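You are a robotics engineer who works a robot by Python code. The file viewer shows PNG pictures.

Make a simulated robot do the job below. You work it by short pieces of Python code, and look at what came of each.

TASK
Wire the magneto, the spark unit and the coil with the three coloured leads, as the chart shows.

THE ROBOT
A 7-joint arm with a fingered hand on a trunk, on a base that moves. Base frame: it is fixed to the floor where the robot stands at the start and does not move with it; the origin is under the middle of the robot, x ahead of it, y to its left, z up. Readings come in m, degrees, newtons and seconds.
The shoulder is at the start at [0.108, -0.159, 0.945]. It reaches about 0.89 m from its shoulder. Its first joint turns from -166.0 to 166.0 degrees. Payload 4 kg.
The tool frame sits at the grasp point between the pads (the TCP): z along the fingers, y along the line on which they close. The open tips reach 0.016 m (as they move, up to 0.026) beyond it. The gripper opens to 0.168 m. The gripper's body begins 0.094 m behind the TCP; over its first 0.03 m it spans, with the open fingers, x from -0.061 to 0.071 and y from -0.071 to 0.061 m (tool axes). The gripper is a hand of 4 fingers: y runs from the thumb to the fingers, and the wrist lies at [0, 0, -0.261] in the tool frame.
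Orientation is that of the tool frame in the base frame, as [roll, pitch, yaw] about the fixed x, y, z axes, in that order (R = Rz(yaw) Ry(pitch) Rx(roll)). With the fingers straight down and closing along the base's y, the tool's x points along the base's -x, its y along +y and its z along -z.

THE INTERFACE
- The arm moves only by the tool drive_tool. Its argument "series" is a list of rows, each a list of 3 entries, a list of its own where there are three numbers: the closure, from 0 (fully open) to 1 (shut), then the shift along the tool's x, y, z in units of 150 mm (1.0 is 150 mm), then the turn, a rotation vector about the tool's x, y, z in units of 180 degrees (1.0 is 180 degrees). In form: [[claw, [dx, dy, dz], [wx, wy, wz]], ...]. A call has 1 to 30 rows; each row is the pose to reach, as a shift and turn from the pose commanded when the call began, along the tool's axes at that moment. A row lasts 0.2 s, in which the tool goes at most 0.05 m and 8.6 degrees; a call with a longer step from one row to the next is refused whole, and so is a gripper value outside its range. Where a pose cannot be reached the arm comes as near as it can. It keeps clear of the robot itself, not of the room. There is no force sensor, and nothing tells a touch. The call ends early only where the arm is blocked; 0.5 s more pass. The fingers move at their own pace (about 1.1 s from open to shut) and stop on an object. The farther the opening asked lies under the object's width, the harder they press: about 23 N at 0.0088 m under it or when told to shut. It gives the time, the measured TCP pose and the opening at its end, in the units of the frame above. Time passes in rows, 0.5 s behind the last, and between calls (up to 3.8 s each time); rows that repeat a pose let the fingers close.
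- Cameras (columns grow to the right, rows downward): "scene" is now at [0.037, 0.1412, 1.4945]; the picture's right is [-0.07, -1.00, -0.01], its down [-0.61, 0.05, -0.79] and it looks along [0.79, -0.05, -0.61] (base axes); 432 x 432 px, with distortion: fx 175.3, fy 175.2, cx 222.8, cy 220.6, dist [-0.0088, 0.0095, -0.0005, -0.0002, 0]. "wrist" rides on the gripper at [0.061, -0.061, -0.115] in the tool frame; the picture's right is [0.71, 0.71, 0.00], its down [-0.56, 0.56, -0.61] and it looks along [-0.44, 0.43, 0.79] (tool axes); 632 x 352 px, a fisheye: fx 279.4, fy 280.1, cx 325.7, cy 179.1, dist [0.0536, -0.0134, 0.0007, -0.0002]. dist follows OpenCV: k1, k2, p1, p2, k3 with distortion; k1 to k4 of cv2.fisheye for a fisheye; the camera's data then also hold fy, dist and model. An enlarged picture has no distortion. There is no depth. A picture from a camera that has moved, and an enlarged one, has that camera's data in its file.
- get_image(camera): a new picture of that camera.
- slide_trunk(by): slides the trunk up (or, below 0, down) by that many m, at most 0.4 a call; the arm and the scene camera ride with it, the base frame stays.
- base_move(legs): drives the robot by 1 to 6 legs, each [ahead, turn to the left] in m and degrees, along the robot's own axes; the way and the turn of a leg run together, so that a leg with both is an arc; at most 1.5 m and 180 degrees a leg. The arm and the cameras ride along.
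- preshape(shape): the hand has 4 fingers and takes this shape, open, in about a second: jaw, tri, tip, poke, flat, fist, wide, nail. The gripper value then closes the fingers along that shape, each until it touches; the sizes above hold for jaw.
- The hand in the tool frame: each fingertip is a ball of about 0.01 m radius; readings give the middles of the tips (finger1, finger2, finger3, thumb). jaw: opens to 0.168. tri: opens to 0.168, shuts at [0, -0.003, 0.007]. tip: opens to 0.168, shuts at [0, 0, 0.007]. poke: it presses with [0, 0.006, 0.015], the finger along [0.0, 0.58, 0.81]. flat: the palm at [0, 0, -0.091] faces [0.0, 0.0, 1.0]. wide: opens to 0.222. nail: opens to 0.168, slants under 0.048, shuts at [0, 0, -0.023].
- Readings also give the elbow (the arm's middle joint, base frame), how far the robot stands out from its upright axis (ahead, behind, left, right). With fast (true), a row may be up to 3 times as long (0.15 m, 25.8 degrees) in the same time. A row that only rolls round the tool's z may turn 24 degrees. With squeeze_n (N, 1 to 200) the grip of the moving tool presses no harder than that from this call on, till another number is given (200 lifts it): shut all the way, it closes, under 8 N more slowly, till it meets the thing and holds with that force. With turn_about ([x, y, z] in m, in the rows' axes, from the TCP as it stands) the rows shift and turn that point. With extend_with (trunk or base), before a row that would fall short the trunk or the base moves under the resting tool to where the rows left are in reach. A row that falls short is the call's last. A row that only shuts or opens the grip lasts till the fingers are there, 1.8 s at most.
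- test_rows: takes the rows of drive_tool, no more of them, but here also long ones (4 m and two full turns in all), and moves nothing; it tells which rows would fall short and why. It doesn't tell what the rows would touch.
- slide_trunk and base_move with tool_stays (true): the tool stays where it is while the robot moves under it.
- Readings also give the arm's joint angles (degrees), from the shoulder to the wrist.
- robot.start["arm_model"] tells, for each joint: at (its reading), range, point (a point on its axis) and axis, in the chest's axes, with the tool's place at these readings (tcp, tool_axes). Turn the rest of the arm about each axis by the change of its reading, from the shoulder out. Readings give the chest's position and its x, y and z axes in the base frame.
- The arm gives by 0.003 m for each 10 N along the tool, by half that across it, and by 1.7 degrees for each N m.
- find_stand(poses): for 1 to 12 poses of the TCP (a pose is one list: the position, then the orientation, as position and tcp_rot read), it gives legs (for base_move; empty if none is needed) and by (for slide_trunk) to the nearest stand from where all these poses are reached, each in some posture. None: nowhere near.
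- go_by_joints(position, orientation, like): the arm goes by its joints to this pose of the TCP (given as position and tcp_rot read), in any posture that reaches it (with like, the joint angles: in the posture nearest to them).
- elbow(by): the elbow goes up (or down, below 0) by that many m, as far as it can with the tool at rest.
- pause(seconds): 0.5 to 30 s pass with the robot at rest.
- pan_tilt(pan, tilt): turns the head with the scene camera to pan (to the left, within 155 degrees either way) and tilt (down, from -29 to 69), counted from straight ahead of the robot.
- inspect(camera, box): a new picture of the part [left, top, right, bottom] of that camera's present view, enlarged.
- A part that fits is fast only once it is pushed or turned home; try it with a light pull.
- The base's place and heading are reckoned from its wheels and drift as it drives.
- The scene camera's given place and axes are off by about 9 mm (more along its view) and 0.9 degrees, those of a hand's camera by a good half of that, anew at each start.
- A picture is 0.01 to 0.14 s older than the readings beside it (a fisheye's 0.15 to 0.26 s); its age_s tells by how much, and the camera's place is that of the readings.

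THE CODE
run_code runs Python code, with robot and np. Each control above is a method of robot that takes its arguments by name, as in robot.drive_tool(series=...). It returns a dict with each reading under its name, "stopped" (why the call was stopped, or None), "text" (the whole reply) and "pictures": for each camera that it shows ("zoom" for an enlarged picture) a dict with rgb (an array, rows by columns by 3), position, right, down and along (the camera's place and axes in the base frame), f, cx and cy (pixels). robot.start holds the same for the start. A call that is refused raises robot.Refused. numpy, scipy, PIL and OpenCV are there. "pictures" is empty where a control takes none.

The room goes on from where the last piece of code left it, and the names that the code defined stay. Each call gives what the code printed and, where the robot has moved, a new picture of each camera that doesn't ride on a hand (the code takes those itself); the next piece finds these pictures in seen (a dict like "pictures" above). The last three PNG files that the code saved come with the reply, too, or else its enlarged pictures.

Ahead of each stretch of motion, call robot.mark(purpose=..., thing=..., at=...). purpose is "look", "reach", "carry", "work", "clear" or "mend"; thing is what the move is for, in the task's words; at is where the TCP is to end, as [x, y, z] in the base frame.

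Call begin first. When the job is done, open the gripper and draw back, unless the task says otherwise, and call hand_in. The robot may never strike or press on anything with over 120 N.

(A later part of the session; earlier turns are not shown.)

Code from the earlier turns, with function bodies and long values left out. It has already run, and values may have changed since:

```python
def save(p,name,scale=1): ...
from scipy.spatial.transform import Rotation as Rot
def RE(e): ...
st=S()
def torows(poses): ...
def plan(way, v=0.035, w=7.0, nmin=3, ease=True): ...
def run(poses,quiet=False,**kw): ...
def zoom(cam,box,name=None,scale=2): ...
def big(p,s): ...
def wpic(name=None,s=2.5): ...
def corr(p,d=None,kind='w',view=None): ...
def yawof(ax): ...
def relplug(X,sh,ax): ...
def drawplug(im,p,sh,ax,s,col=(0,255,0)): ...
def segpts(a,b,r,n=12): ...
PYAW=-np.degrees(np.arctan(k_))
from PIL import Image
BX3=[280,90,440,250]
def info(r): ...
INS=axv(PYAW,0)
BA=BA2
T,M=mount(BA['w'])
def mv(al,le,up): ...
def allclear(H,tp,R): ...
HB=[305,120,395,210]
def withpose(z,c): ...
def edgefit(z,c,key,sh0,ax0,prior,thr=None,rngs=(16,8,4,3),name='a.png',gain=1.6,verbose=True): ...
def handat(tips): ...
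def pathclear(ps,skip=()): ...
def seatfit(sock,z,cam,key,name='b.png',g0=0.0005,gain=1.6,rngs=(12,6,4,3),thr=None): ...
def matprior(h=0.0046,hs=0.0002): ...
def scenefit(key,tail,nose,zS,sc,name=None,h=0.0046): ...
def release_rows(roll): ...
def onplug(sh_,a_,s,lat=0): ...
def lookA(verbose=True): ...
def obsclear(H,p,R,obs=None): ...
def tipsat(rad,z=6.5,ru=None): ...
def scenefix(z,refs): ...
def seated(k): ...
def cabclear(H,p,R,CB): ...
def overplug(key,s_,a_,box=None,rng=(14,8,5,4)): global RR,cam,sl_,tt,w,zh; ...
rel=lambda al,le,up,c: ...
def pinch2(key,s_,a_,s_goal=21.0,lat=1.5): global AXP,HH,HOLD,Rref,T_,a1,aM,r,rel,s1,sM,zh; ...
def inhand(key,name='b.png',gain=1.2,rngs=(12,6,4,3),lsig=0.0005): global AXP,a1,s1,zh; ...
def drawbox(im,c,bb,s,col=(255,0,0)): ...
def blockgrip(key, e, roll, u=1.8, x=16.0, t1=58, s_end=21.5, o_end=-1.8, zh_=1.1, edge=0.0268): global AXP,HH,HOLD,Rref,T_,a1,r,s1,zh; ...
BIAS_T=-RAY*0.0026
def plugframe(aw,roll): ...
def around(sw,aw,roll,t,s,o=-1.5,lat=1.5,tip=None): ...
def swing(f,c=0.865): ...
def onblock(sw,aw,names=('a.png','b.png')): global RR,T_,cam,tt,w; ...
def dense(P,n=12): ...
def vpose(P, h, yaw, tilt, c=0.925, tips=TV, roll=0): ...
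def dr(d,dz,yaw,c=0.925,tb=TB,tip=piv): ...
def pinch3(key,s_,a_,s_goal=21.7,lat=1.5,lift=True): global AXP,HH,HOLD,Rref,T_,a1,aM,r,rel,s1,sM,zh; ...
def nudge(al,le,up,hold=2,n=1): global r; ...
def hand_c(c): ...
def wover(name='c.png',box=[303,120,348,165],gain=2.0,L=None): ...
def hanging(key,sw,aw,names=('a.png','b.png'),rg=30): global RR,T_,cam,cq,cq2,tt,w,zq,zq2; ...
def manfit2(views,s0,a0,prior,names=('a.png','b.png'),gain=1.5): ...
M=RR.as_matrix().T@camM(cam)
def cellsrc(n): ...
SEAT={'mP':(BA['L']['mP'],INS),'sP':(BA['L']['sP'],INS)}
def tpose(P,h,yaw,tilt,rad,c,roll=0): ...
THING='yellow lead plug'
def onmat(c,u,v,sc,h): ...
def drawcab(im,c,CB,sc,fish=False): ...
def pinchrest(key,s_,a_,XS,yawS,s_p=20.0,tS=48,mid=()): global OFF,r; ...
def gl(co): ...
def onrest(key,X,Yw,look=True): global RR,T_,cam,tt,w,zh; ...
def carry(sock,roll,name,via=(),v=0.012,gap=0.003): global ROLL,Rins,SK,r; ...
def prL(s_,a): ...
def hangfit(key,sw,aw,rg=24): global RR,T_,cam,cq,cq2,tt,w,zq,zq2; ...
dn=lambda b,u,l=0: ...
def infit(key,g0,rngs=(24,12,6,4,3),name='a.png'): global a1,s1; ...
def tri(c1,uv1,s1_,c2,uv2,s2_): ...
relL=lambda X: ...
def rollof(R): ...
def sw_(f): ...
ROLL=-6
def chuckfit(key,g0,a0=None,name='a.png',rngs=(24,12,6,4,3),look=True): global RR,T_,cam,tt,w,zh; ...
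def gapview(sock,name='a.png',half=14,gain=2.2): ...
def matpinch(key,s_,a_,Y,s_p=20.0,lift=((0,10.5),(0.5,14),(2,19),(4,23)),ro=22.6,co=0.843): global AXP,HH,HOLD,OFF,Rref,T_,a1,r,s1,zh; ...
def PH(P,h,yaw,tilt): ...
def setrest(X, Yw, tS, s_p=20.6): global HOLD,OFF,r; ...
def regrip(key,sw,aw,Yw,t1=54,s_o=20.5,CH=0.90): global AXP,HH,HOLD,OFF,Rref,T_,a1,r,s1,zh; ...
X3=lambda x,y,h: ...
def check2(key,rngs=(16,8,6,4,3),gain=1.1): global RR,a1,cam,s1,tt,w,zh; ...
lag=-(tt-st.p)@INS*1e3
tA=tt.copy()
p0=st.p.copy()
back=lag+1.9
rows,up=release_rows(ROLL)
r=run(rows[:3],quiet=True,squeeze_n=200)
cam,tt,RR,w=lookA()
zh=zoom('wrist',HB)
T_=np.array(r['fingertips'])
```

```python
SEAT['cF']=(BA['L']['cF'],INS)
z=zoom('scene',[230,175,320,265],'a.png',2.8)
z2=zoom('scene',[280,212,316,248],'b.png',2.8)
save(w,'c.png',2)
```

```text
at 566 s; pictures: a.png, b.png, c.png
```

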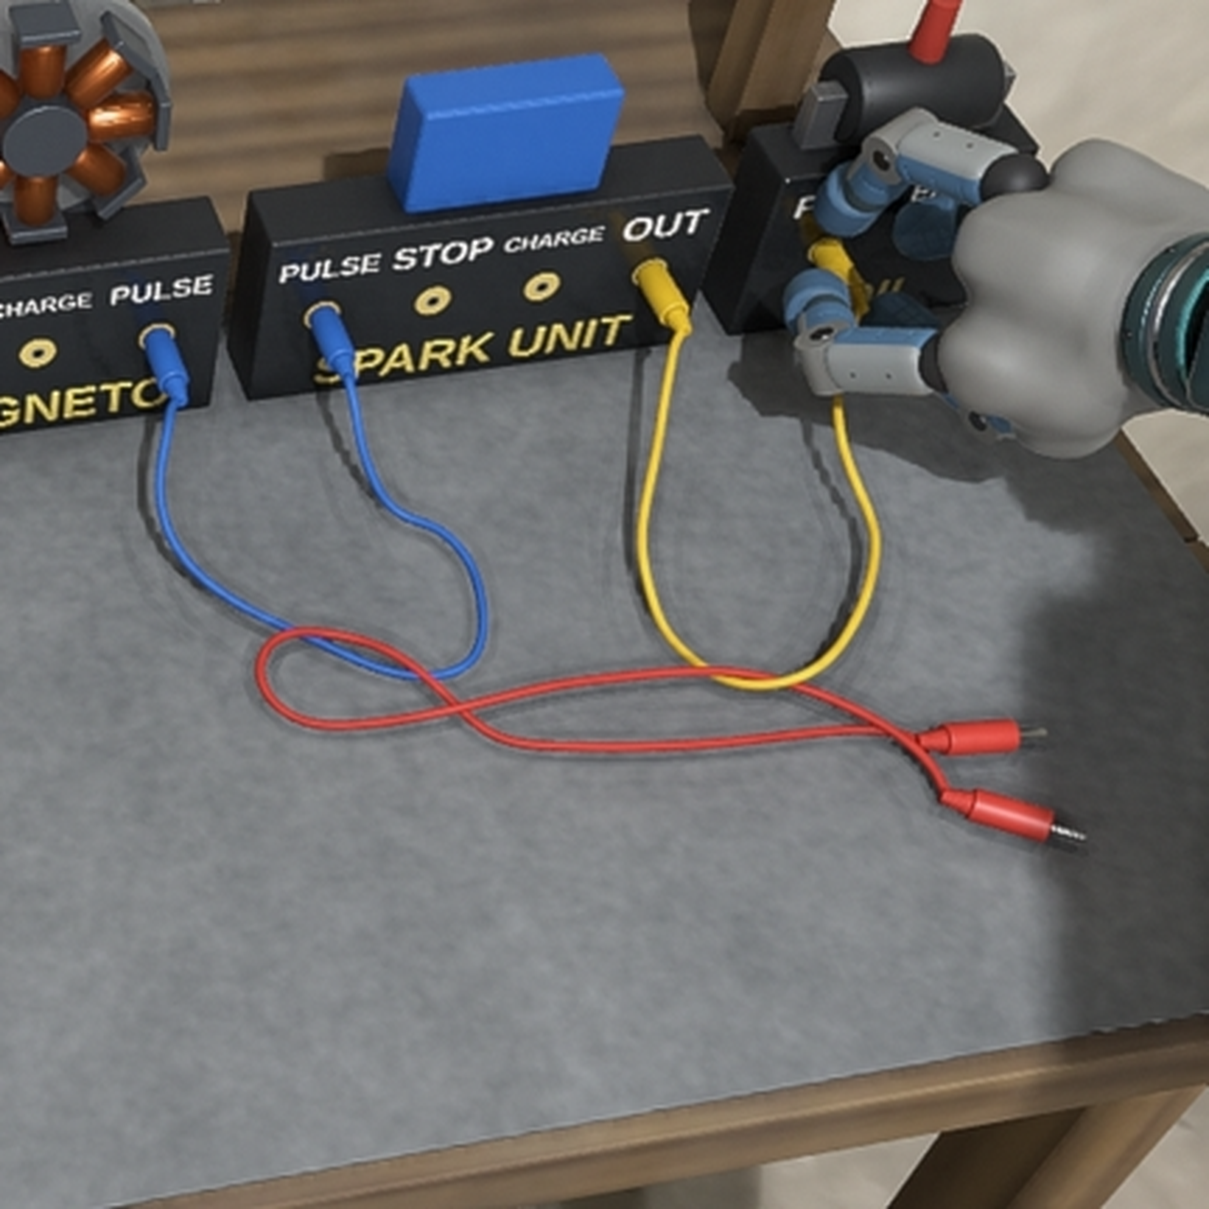

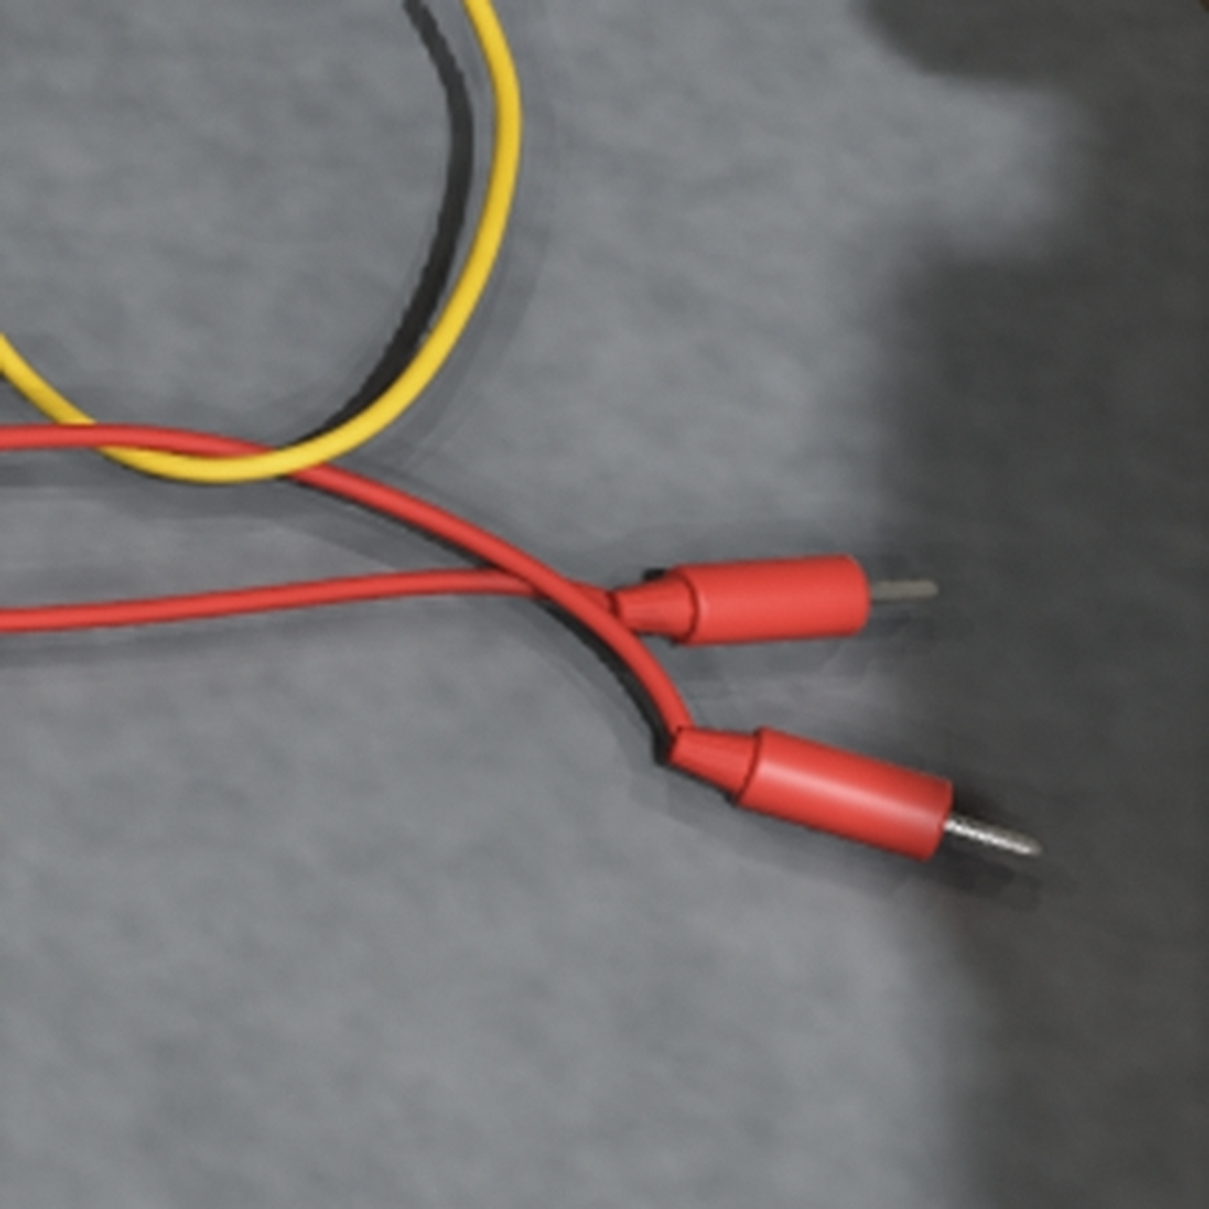

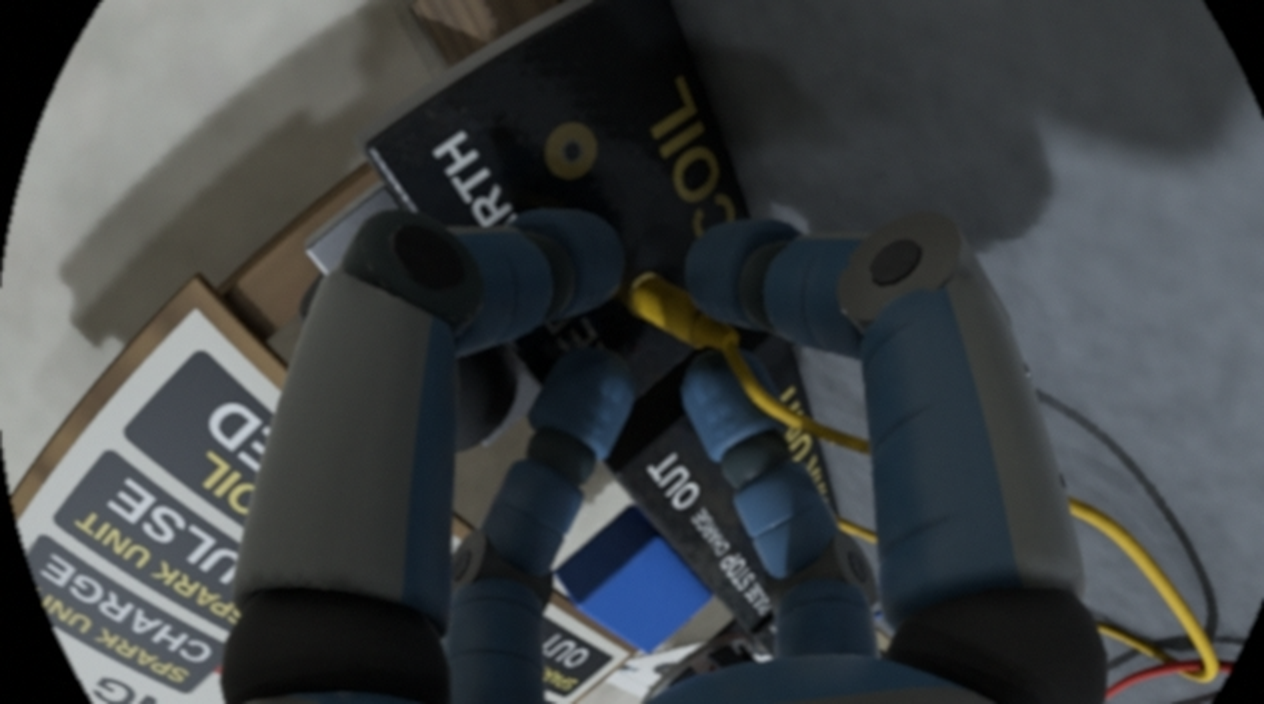

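```python
sr2,ar2,_=scenefit('r',(675,742),(940,822),z2,2.8,name='a.png',h=0.006)
sr1,ar1,_=scenefit('r',(615,610),(865,592),z2,2.8,name='b.png',h=0.006)
cS=corr(z,kind='s',view='s8')
def poly(px,h=1.8): return np.array([onmat(cS,u,v,2.8,h) for u,v in px])
R2S=poly([(945,790),(920,752),(880,722),(830,698),(790,684),(740,674),(690,673),(620,677),(550,688),(480,705),(400,720),(330,727),(280,712),(260,675),(285,638),(330,635),(385,650),(430,680),(470,718),(510,742),(570,748),(650,747),(740,741),(820,733),(880,731),(915,740)])
BL=poly([(395,510),(435,528),(465,555),(482,595),(483,640),(465,668),(420,676),(370,665),(300,636),(230,597),(180,555),(162,490)])
YL=poly([(652,480),(643,540),(648,595),(672,642),(710,672),(760,686),(810,672),(850,632),(872,575),(872,520)])
np.set_printoptions(suppress=True,linewidth=200)
print(R2S[:,:2].round(3).tolist(),np.linalg.norm(np.diff(R2S,axis=0),axis=1).sum()); print(BL[:,:2].round(3).tolist()); print(YL[:,:2].round(3).tolist())
print(r['joints'] if 'joints' in r else r.keys())
```

```text
sh [796.69 -48.72 809.16] yaw,pitch [-123.5   -0. ] sd [0.14 0.17 0.2  0.39 0.3 ] n 54 rms 0.085 tip [789.3  -59.9  809.16] s23 [809.38 -29.54 809.16]
sh [835.63 -56.22 809.17] yaw,pitch [-97.  -0.] sd [0.15 0.17 0.2  0.36 0.3 ] n 45 rms 0.131 tip [834.   -69.52 809.16] s23 [838.43 -33.39 809.19]
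[[0.821, -0.024], [0.838, -0.023], [0.854, -0.015], [0.868, -0.002], [0.877, 0.009], [0.885, 0.025], [0.889, 0.043], [0.893, 0.069], [0.893, 0.097], [0.891, 0.125], [0.89, 0.156], [0.893, 0.182], [0.903, 0.197], [0.921, 0.2], [0.936, 0.185], [0.934, 0.168], [0.923, 0.15], [0.906, 0.139], [0.886, 0.13], [0.873, 0.12], [0.866, 0.1], [0.86, 0.071], [0.856, 0.038], [0.854, 0.008], [0.85, -0.013], [0.844, -0.024]] 0.5469939655684758
[[0.99, 0.123], [0.978, 0.111], [0.962, 0.104], [0.941, 0.105], [0.92, 0.113], [0.909, 0.124], [0.908, 0.142], [0.917, 0.158], [0.936, 0.179], [0.96, 0.199], [0.984, 0.212], [1.019, 0.21]]
[[0.984, 0.018], [0.955, 0.034], [0.928, 0.043], [0.905, 0.044], [0.888, 0.036], [0.878, 0.02], [0.881, -0.001], [0.896, -0.024], [0.92, -0.045], [0.947, -0.058]]
dict_keys(['stopped', 'text', 'clock', 'position', 'tcp_rot', 'width', 'shape', 'fingertips', 'joint angles', 'elbow', "joints allow a turn about the tool's z of", 'trunk travel left (down, up)', 'robot x, y, heading', 'stands out', 'chest position', 'chest axes', 'head pan, tilt', 'pictures'])
at 566 s; pictures: a.png, b.png
```

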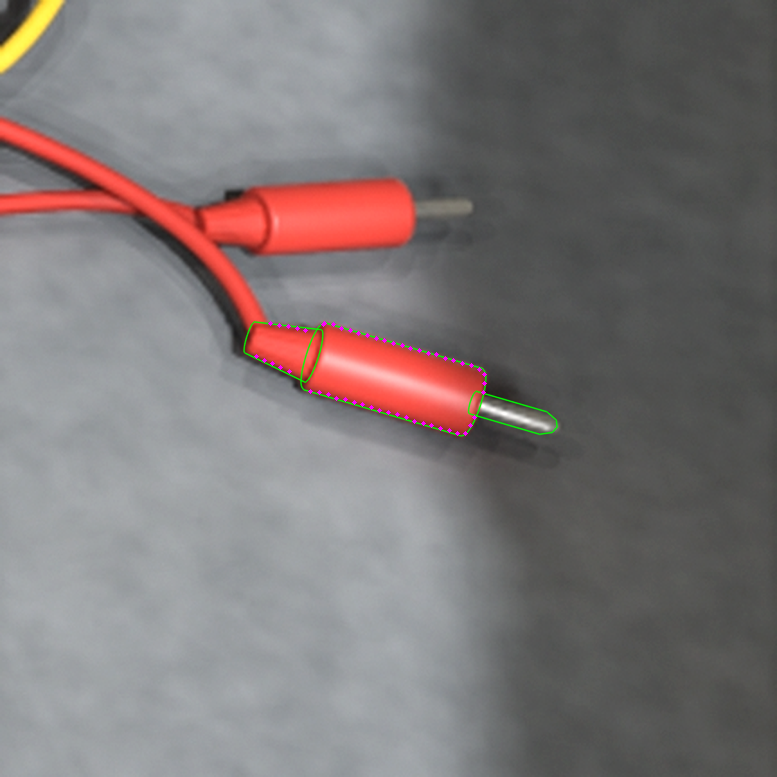

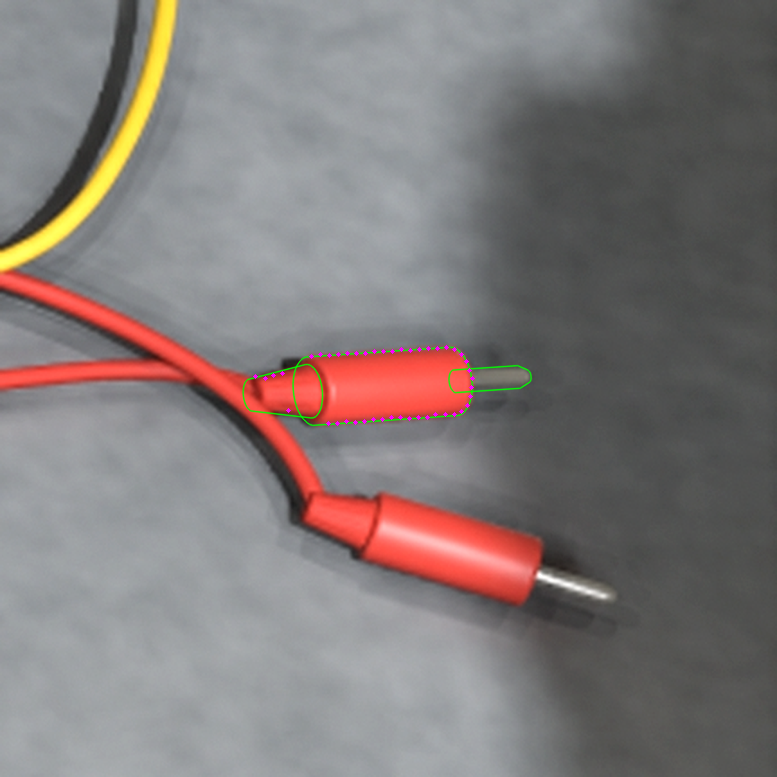

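```python
print(r['joint angles'],r['elbow'],r['chest position'],r['trunk travel left (down, up)'])
print([ (j['range']) for j in robot.start['arm_model']['joints']] if 'joints' in robot.start['arm_model'] else robot.start['arm_model'])
OFF=np.array([0,0,0.0003])
rows,up=None,Rot.from_euler('z',PYAW,degrees=True).apply(Rot.from_euler('x',-ROLL,degrees=True).apply([0,0,1.]))
p=st.p.copy()
for tl in (54,46,38):
    way=[(p+mv(-7,0,0)+up*0.007,st.R,0.83),(p+mv(-14,0,0)+up*0.03,st.R,0.83),tpose(X3(0.93,-0.07,0),95,-35,tl,23.4,0.832),tpose(X3(0.84,-0.035,0),60,-105,tl,23.4,0.832),tpose(onplug(sr2,ar2,22),15,-123.5,tl,23.4,0.832),tpose(onplug(sr2,ar2,20),8,-123.5,tl,23.4,0.832)]
    ps=plan(way); print(tl,len(ps),pathclear(ps),robot.test_rows(series=torows(ps if len(ps)<=30 else ps[1::2]+[ps[-1]]))['text'][:600])
```

```text
[88.9, -69.7, 58.0, 69.4, -30.5, 2.5, -130.3] [0.5841, -0.0147, 1.1456] [0.3503, 0.2856, 1.0374] [-0.522, 0.068]
{'at': [71.89, -52.07, -21.68, 105.65, -4.36, 95.82, -105.47], 'range': [[-164.0, 164.0], [-135.0, 135.0], [-84.0, 118.0], [2.0, 147.0], [-84.0, 84.0], [-115.0, 115.0], [-172.0, 172.0]], 'point': [[0.0598, 0.0087, -0.1612], [0.1113, -0.1483, -0.0796], [0.1113, -0.1475, 0.0003], [0.0515, -0.1233, 0.257], [0.2458, -0.1928, 0.3157], [0.3176, -0.2125, 0.3238], [0.3177, -0.2138, 0.2538]], 'axis': [[0.0003, -0.0101, -0.9999], [0.0003, -0.0101, -0.9999], [0.3391, 0.9407, -0.0094], [0.3391, 0.9407, -0.0094], [0.0991, -0.0456, -0.994], [0.2669, 0.9636, -0.0176], [0.0014, -0.0187, -0.9998]], 'slides': [False, False, False, False, False, False, False], 'tcp': [0.318, -0.2174, 0.063], 'tool_axes': [[-1.0, 0.0002, -0.0014], [0.0002, 0.9998, -0.0187], [0.0014, -0.0187, -0.9998]]}
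54 21 (np.float64(-5.2), 'table', 20) every row is in reach
fingertips at the last pose, as now bent (base frame): [[0.794, -0.025, 0.81], [0.82, -0.044, 0.809], [0.81, -0.061, 0.836], [0.781, -0.042, 0.836]]
46 21 (np.float64(-5.4), 'table', 20) every row is in reach
fingertips at the last pose, as now bent (base frame): [[0.794, -0.025, 0.81], [0.82, -0.044, 0.809], [0.808, -0.064, 0.832], [0.78, -0.045, 0.832]]
38 21 (np.float64(-5.7), 'table', 20) every row is in reach
fingertips at the last pose, as now bent (base frame): [[0.794, -0.025, 0.809], [0.821, -0.044, 0.809], [0.806, -0.066, 0.828], [0.778, -0.047, 0.828]]
at 566 s; pictures: scene
```

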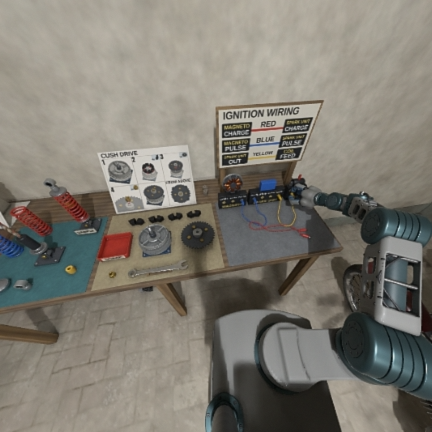

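```python
way=[(p+mv(-7,0,0)+up*0.007,st.R,0.83),(p+mv(-14,0,0)+up*0.03,st.R,0.83),tpose(X3(0.95,-0.07,0),100,-25,54,23.4,0.832),tpose(X3(0.85,-0.035,0),62,-100,54,23.4,0.832),tpose(onplug(sr2,ar2,22.5),26,-123.5,54,23.4,0.832),tpose(onplug(sr2,ar2,22),16,-123.5,54,23.4,0.832)]
pre=[(p+mv(-3,0,0)+up*0.002,st.R,0.84),(p+mv(-7,0,0)+up*0.007,st.R,0.83)]
ps=plan(way,v=0.024,w=7); H0=hand_c(0.83) if callable(hand_c) else None
print(len(ps),pathclear(ps)); print([min(obsclear(H0,p_,R_,SEAT).values()) for p_,R_,c_ in ps]); print([(((p_-st.p)*1e3).round(0)).tolist() for p_,R_,c_ in ps[:6]])
print(robot.test_rows(series=torows(ps))['text'][:100])
```

```text
22 (np.float64(2.8), 'table', 21)
[3.2, 14.5, 28.7, 42.9, 57.7, 70.1, 78.3, 85.4, 91.8, 97.6, 103.0, 105.4, 106.0, 104.9, 104.2, 104.5, 106.3, 111.8, 121.6, 127.1, 114.5, 107.6]
[[-6.0, -2.0, 5.0], [-12.0, -9.0, 22.0], [-21.0, -10.0, 35.0], [-36.0, -4.0, 46.0], [-53.0, 3.0, 53.0], [-69.0, 10.0, 57.0]]
every row is in reach
fingertips at the last pose, as now bent (base frame): [[0.795, -0.024, 0.818]
at 566 s; pictures: scene
```

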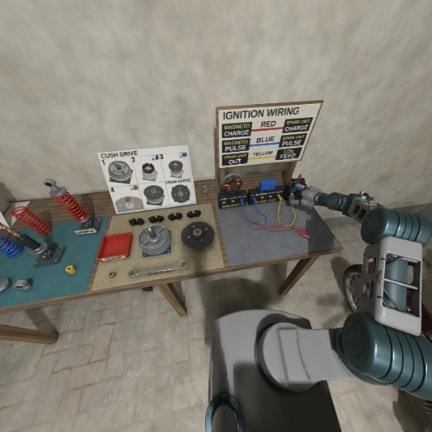

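```python
THING='red lead plug'
rows=[(p+mv(-4,0,0)+up*0.0015,st.R,0.84)]+ps
robot.mark(purpose='reach',thing=THING,at=list(ps[-1][0]))
r=run(rows,quiet=True,squeeze_n=200); info(r); print(r['joint angles'],r['elbow'])
z=zoom('scene',[230,175,320,265],'c.png',2.8)
w=wpic(); save(w,'b.png',2); zh=zoom('wrist',BX3,'a.png',1.8)
```

```text
571.1 err [0.7 2.  1.2] rot [ 0.1 -0.4 -0.4] w 0.0278 h [14.7 18.9 42.8 41.2] [[24.0, -0.5, 7.6], [0.6, 19.1, 4.5], [-24.4, -0.4, 7.0], [0.6, -23.7, 7.7]]
[45.4, -68.4, 61.0, 79.3, 80.8, 54.5, -64.1] [0.7435, 0.1798, 1.1377]
at 572 s; pictures: scene, c.png, b.png, a.png
```

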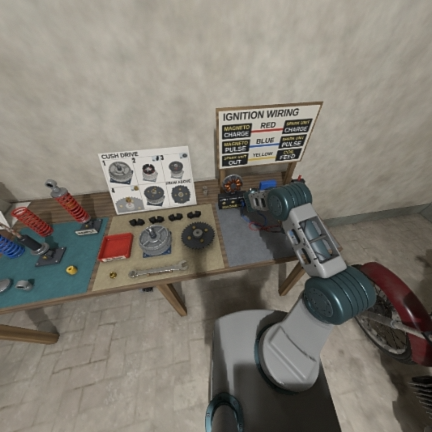

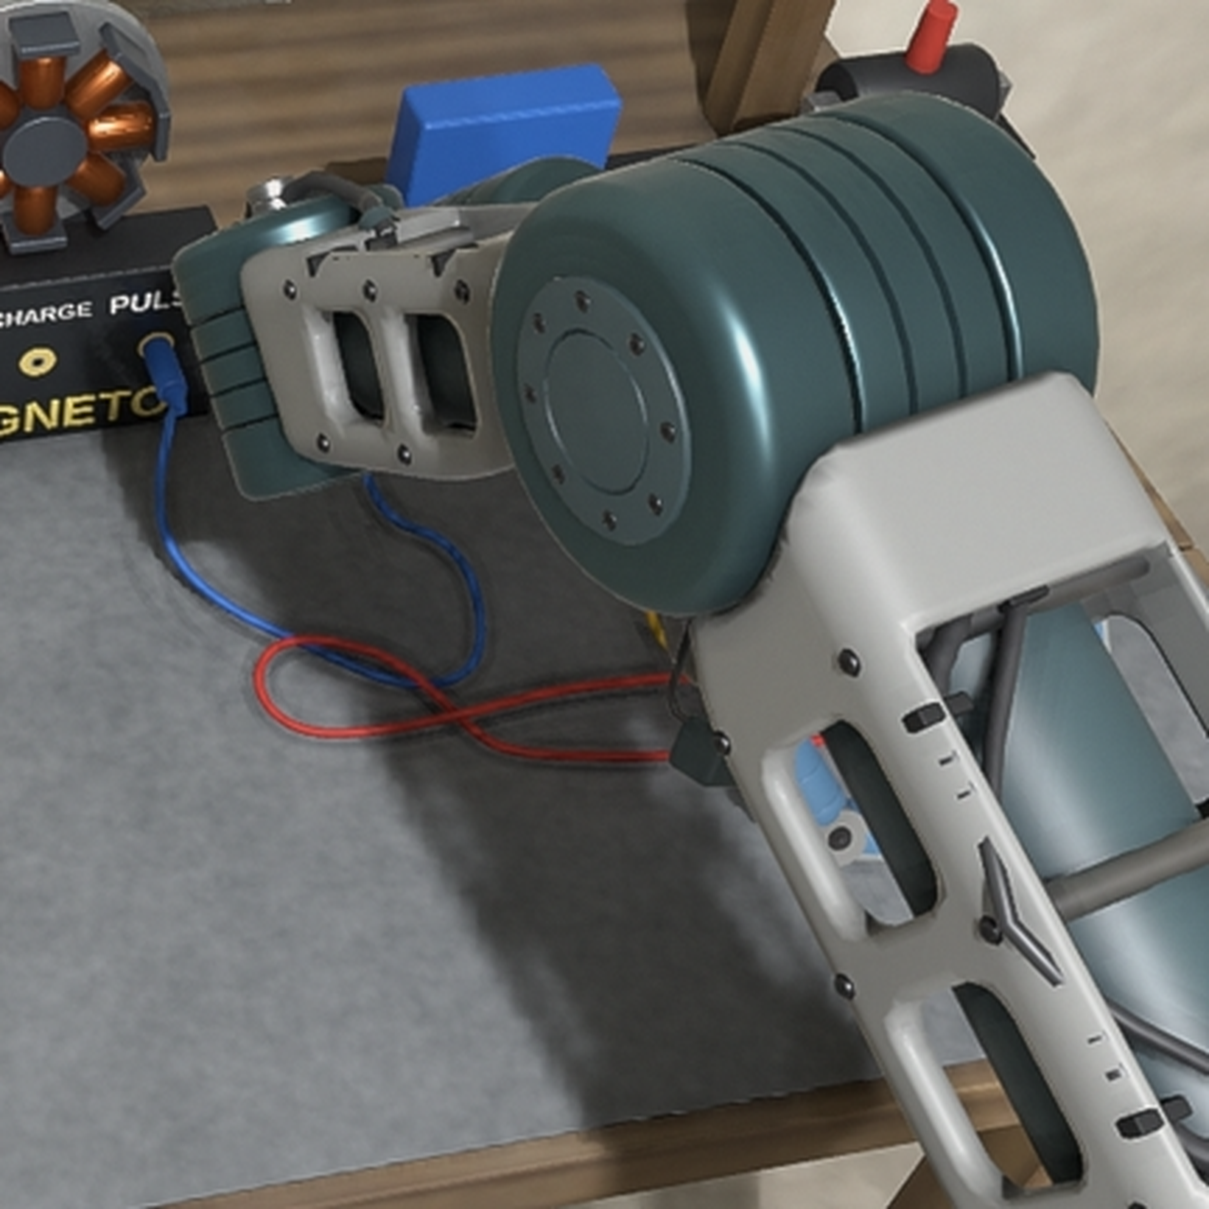

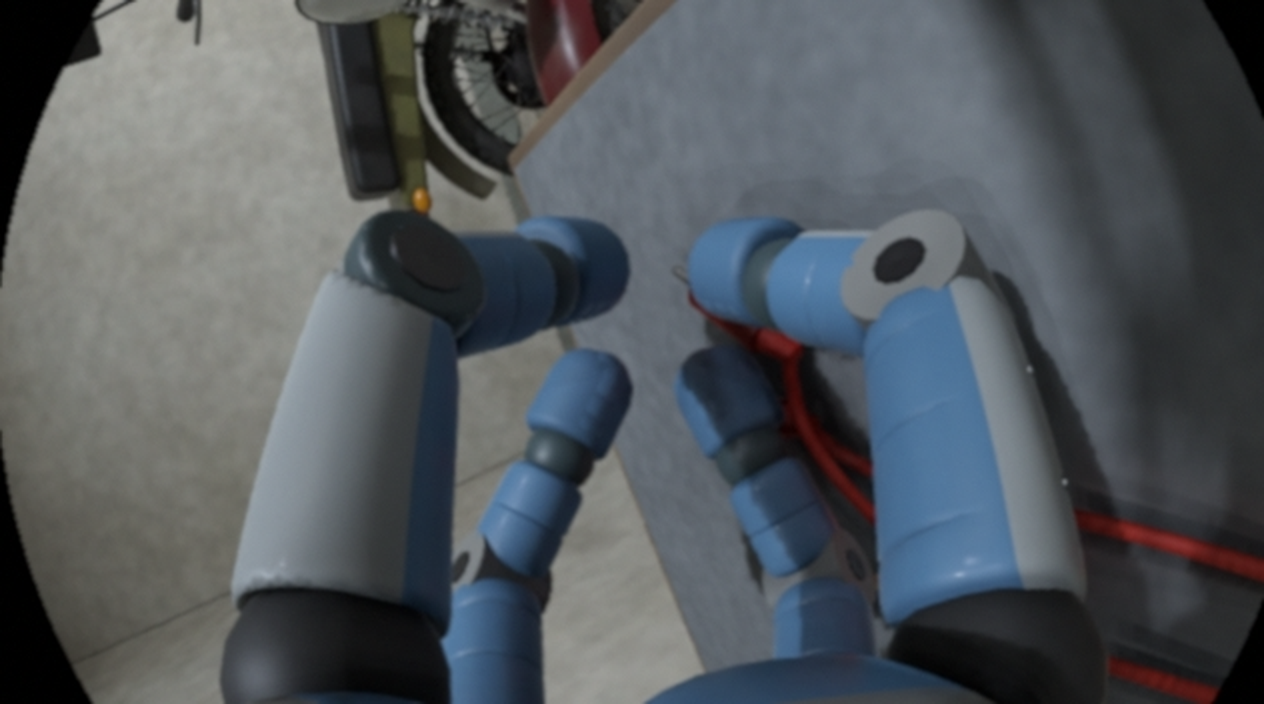

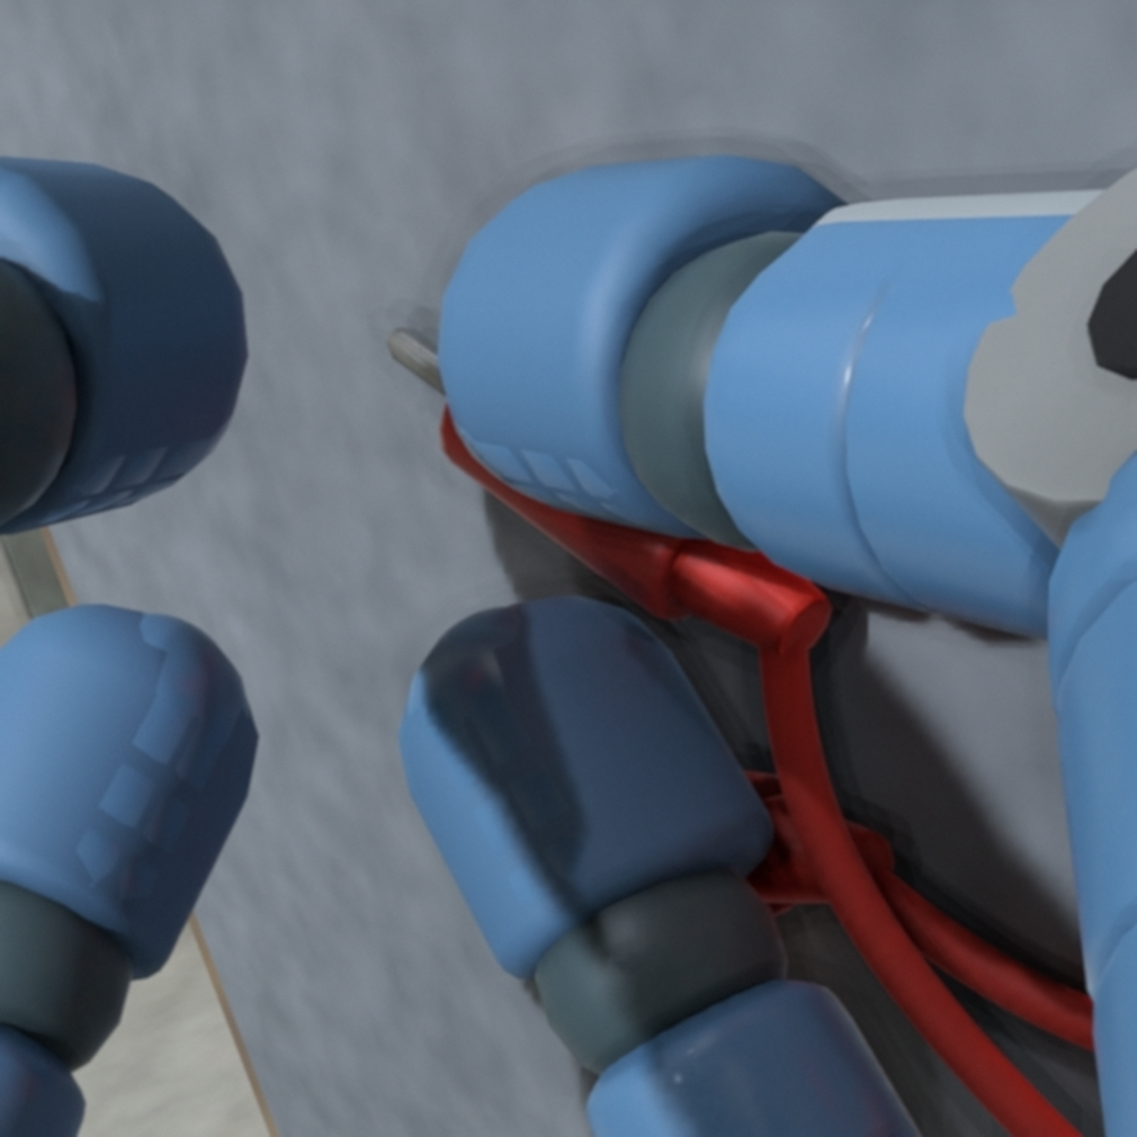

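```python
cW=corr(zh); print(BIAS_T,BX3,HB)
im=np.clip(big(zh,1.8).astype(float)*1.3,0,255).astype(np.uint8); drawplug(im,cW,sr2,ar2,1.8); drawplug(im,cW,sr1,ar1,1.8); drawcab(im,cW,R2S,1.8); Image.fromarray(im).save('a.png')
```

```text
[ 0.0009 -0.0013 -0.0021] [280, 90, 440, 250] [305, 120, 395, 210]
at 572 s; pictures: a.png
```

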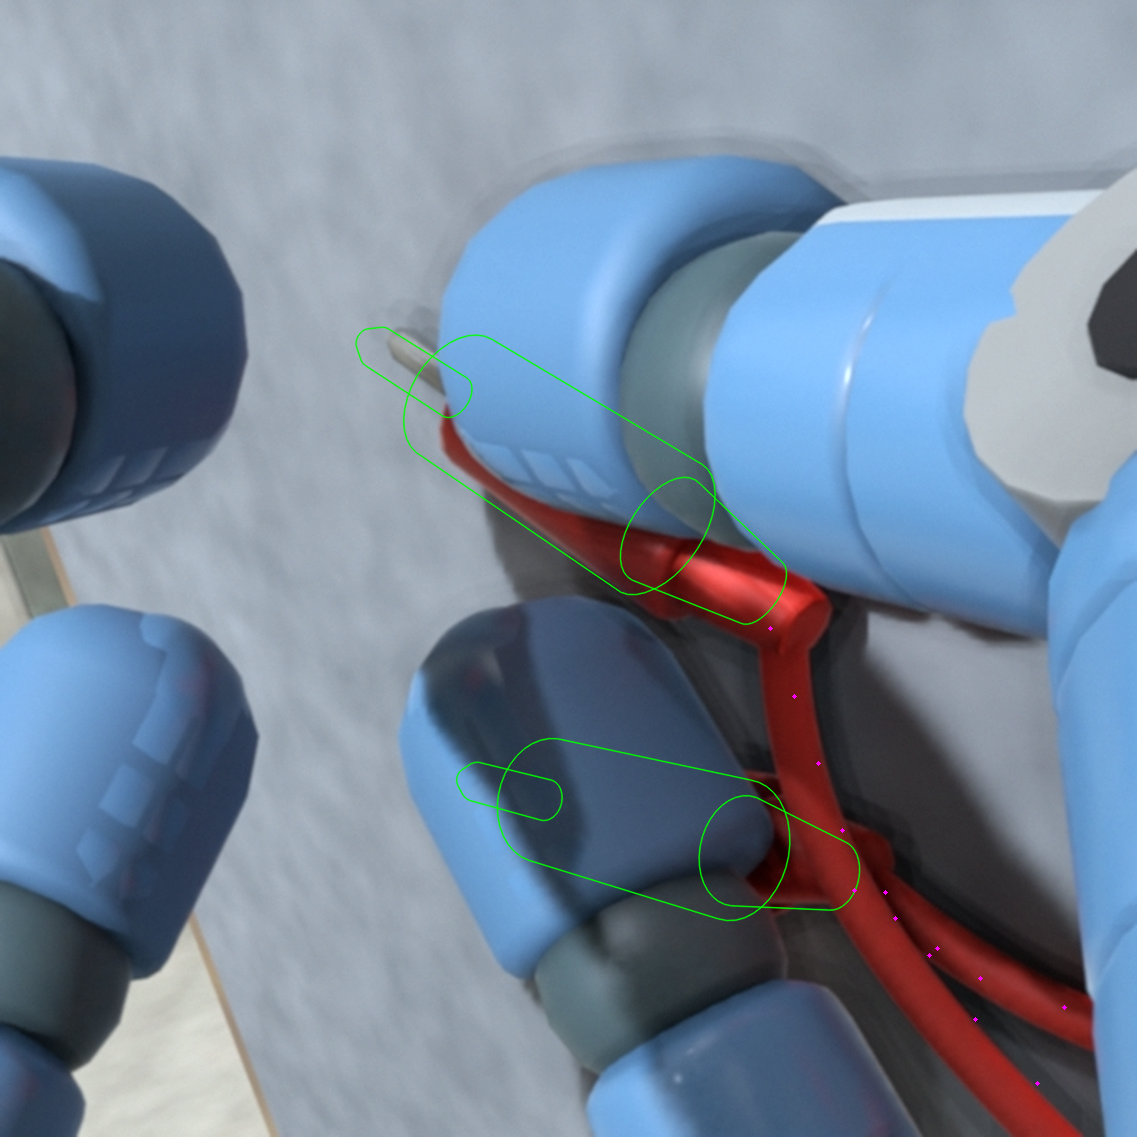

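```python
s2,a2=edgefit(zh,cW,'r',sr2-ar2*0.0038,ar2,matprior(0.0059,0.0005),rngs=(14,8,5,4),name='a.png',gain=1.3)
dS=s2-sr2; print('shift',(dS*1e3).round(1))
s1_,a1_=sr1+dS,ar1
RRr=RE(r['tcp_rot']); print(cW['position'],np.array(r['position'])+RRr.apply(T))
ttW=cW['position']-RRr.apply(T)
T_=np.array(r['fingertips'])
def fingerseg(tip,i):
    e=np.array(([1,0,0],[0,1,0],[-1,0,0],[0,-1,0])[i],float); Z=np.array([0,0,1.]); t=np.array([tip@e,tip[2]]); b=np.array([0.046,-0.102]); d=t-b; L=np.linalg.norm(d); l1,l2=0.0605,0.0612
    a=(l1**2-l2**2+L**2)/(2*L); h=np.sqrt(max(l1**2-a*a,0)); k=b+d/L*a+np.array([d[1],-d[0]])/L*h; K=e*k[0]+Z*k[1]; u=(K-(e*t[0]+Z*t[1])); u/=np.linalg.norm(u)
    return np.array([tip+BIAS_T+u*x*1e-3 for x in (0,4,8,12,16,24,32,40,50,60)])
def plugpts(s_,a): return np.vstack([segpts(s_-a*0.0246,s_-a*0.001,0.0059,14),segpts(s_-a*0.030,s_-a*0.029,0.0046,2),segpts(s_-a*0.035,s_-a*0.034,0.0036,2)])
def dfinger(p_,R_,tip,i,S): 
    P=p_+R_.apply(fingerseg(tip,i)); D=np.linalg.norm(P[:,None]-S[None,:,:3],axis=2)-S[None,:,3]; return (D.min(1)*1e3).round(1)
print('now',dfinger(ttW,RRr,T_[1],1,plugpts(s1_,a1_)), 'balls rel r2',[relplug(ttW+RRr.apply(t+BIAS_T),s2,a2).round(1) for t in T_[:2]])
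OFF=np.zeros(3)
for tl in (54,40,30,22,15,8):
    for s in (19,15,11):
        p_,R_,_=tpose(onplug(s2,a2,s),10.3,yawof(a2),tl,20,0.85); print(tl,s,dfinger(p_,R_,tipsat(20)[1],1,plugpts(s1_,a1_)))
```

```text
sh [797.96 -43.89 809.23] yaw,pitch [-127.    -0.1] sd [0.28 0.58 0.46 0.49 0.3 ] n 41 rms 0.109 tip [789.91 -54.6  809.22] s23 [811.79 -25.52 809.25]
shift [1.3 4.8 0.1]
[0.7861 0.086  0.9004] [0.786  0.0865 0.9019]
now [16.1 13.9 11.9 10.4  9.3  9.5 13.2 18.3 25.7 34.3] balls rel r2 [array([ 17.4, -16.8,   8.6]), array([19.9, 13.5, 12.8])]
54 19 [12.4  9.4  6.6  4.   2.   1.7  7.1 13.5 22.2 31.4]
54 15 [14.4 11.3  8.4  5.7  3.3  1.4  4.7 11.3 19.9 28.7]
54 11 [16.3 13.3 10.3  7.4  4.9  1.7  3.4  8.7 17.4 26.3]
40 19 [12.4  9.8  7.6  5.9  5.1  6.5 11.4 18.  26.6 35.6]
40 15 [14.4 11.7  9.3  7.4  6.2  6.5 10.1 15.9 24.6 33.5]
40 11 [16.3 13.6 11.1  9.   7.5  6.8  9.6 14.4 22.4 31.3]
30 19 [12.4 10.1  8.4  7.4  7.4  9.9 14.8 21.1 30.  39.2]
30 15 [14.4 12.  10.1  8.8  8.4 10.  14.2 19.8 28.1 37.2]
30 11 [16.3 13.9 11.9 10.4  9.6 10.3 13.9 19.  26.6 35.3]
22 19 [12.4 10.4  9.1  8.7  9.1 12.3 17.5 23.8 32.6 41.8]
22 15 [14.4 12.3 10.8 10.  10.1 12.5 17.2 23.  31.2 40.1]
22 11 [16.3 14.2 12.5 11.5 11.2 12.9 17.  22.5 30.2 38.7]
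15 19 [12.4 10.7  9.8  9.7 10.5 14.3 19.8 26.2 34.9 44.1]
15 15 [14.4 12.6 11.4 11.  11.5 14.6 19.6 25.7 34.  42.9]
15 11 [16.3 14.4 13.1 12.5 12.6 15.  19.6 25.3 33.4 41.9]
8 19 [12.4 11.  10.4 10.7 11.8 16.1 21.9 28.5 37.3 46.4]
8 15 [14.4 12.8 12.  12.  12.8 16.4 21.8 28.1 36.7 45.6]
8 11 [16.3 14.7 13.7 13.4 13.9 16.9 21.9 27.9 36.2 45. ]
at 572 s; pictures: a.png
```

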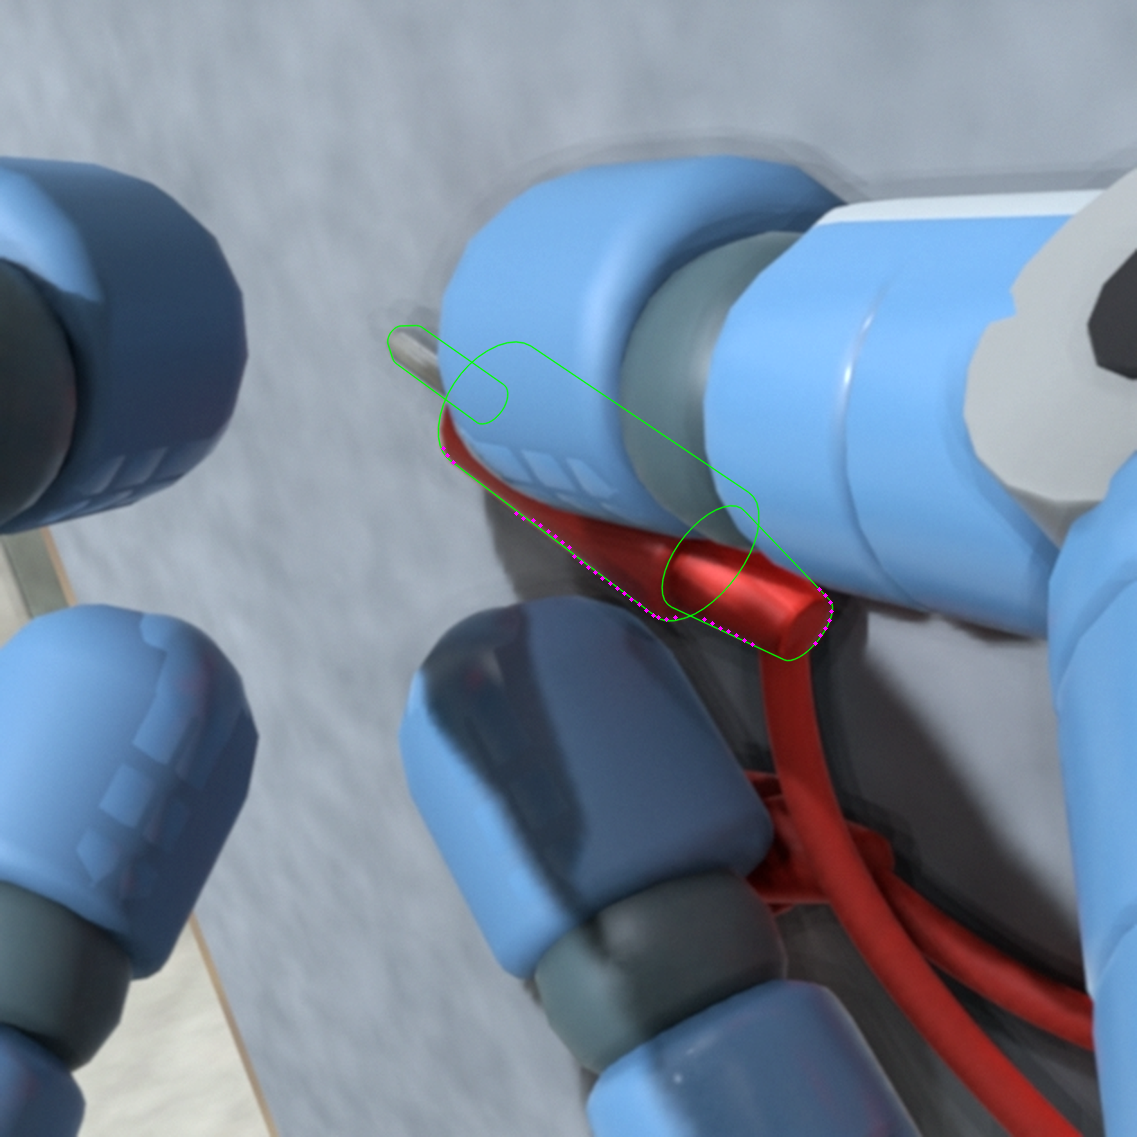

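```python
print(((ttW-st.p)*1e3).round(1))
OFF=np.array([0.0003,0.0008,0.0003]); Y=-126.0
rows=[tpose(onplug(s2,a2,s),h,y,tl,23,0.836) for s,h,y,tl in ((18.5,19,-123.8,51),(18,20.5,-124.2,44.5),(17.5,20.5,-124.7,37),(17,19.5,-125.2,29.5),(17,18,-125.7,22.5),(17,16.5,-126,18.5),(17,16,-126,18))]
print(robot.test_rows(series=torows(rows))['text'][:60],pathclear(rows))
robot.mark(purpose='reach',thing=THING,at=list(rows[-1][0]))
r=run(rows,quiet=True); info(r); print(r['joint angles'])
def lookR():
    # pose of the hand from the camera's own readings (no box face in view)
    global cam,tt,RR,w,zh,T_
    w=wpic(); cam=corr(w); zh=zoom('wrist',BX3); Mc=np.c_[cam['right'],cam['down'],cam['along']]; RR=Rot.from_matrix(Mc@M.T); tt=cam['position']-RR.apply(T); T_=np.array(r['fingertips'])
    print('true-cmd',((tt-st.p)*1e3).round(2),np.degrees((RR*st.R.inv()).as_rotvec()).round(2))
lookR()
s2,a2=edgefit(zh,withpose(zh,cam),'r',s2,a2,matprior(0.0059,0.0005),rngs=(20,14,8,5,4),name='a.png',gain=1.3); save(w,'b.png',2)
print('balls rel r2',[relplug(tt+RR.apply(t+BIAS_T),s2,a2).round(1) for t in T_[:2]])
```

```text
[ 0.8  1.5 -0.3]
every row is in reach
fingertips at the last pose, as now be (np.float64(2.0), 'table', 6)
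573.9 err [-1.2 -0.4 -0.1] rot [-0.1  0.1 -0.2] w 0.0278 h [12.3 13.1 23.5 22.5] [[24.0, -0.5, 7.6], [-0.3, 24.3, 6.6], [-24.4, -0.4, 7.0], [0.6, -23.7, 7.7]]
[75.9, -81.7, 40.4, 86.8, 30.7, 58.4, -40.6]
true-cmd [ 0.74 -1.23 -1.86] [ 0.08  0.11 -0.15]
sh [793.62 -49.23 809.44] yaw,pitch [-130.9    0. ] sd [0.14 0.27 0.4  0.32 0.3 ] n 73 rms 0.059 tip [784.84 -59.35 809.45] s23 [808.69 -31.85 809.43]
balls rel r2 [array([ 21.1, -17. ,   6.5]), array([24.7, 17.6,  7.2])]
at 574 s; pictures: scene, a.png, b.png
```

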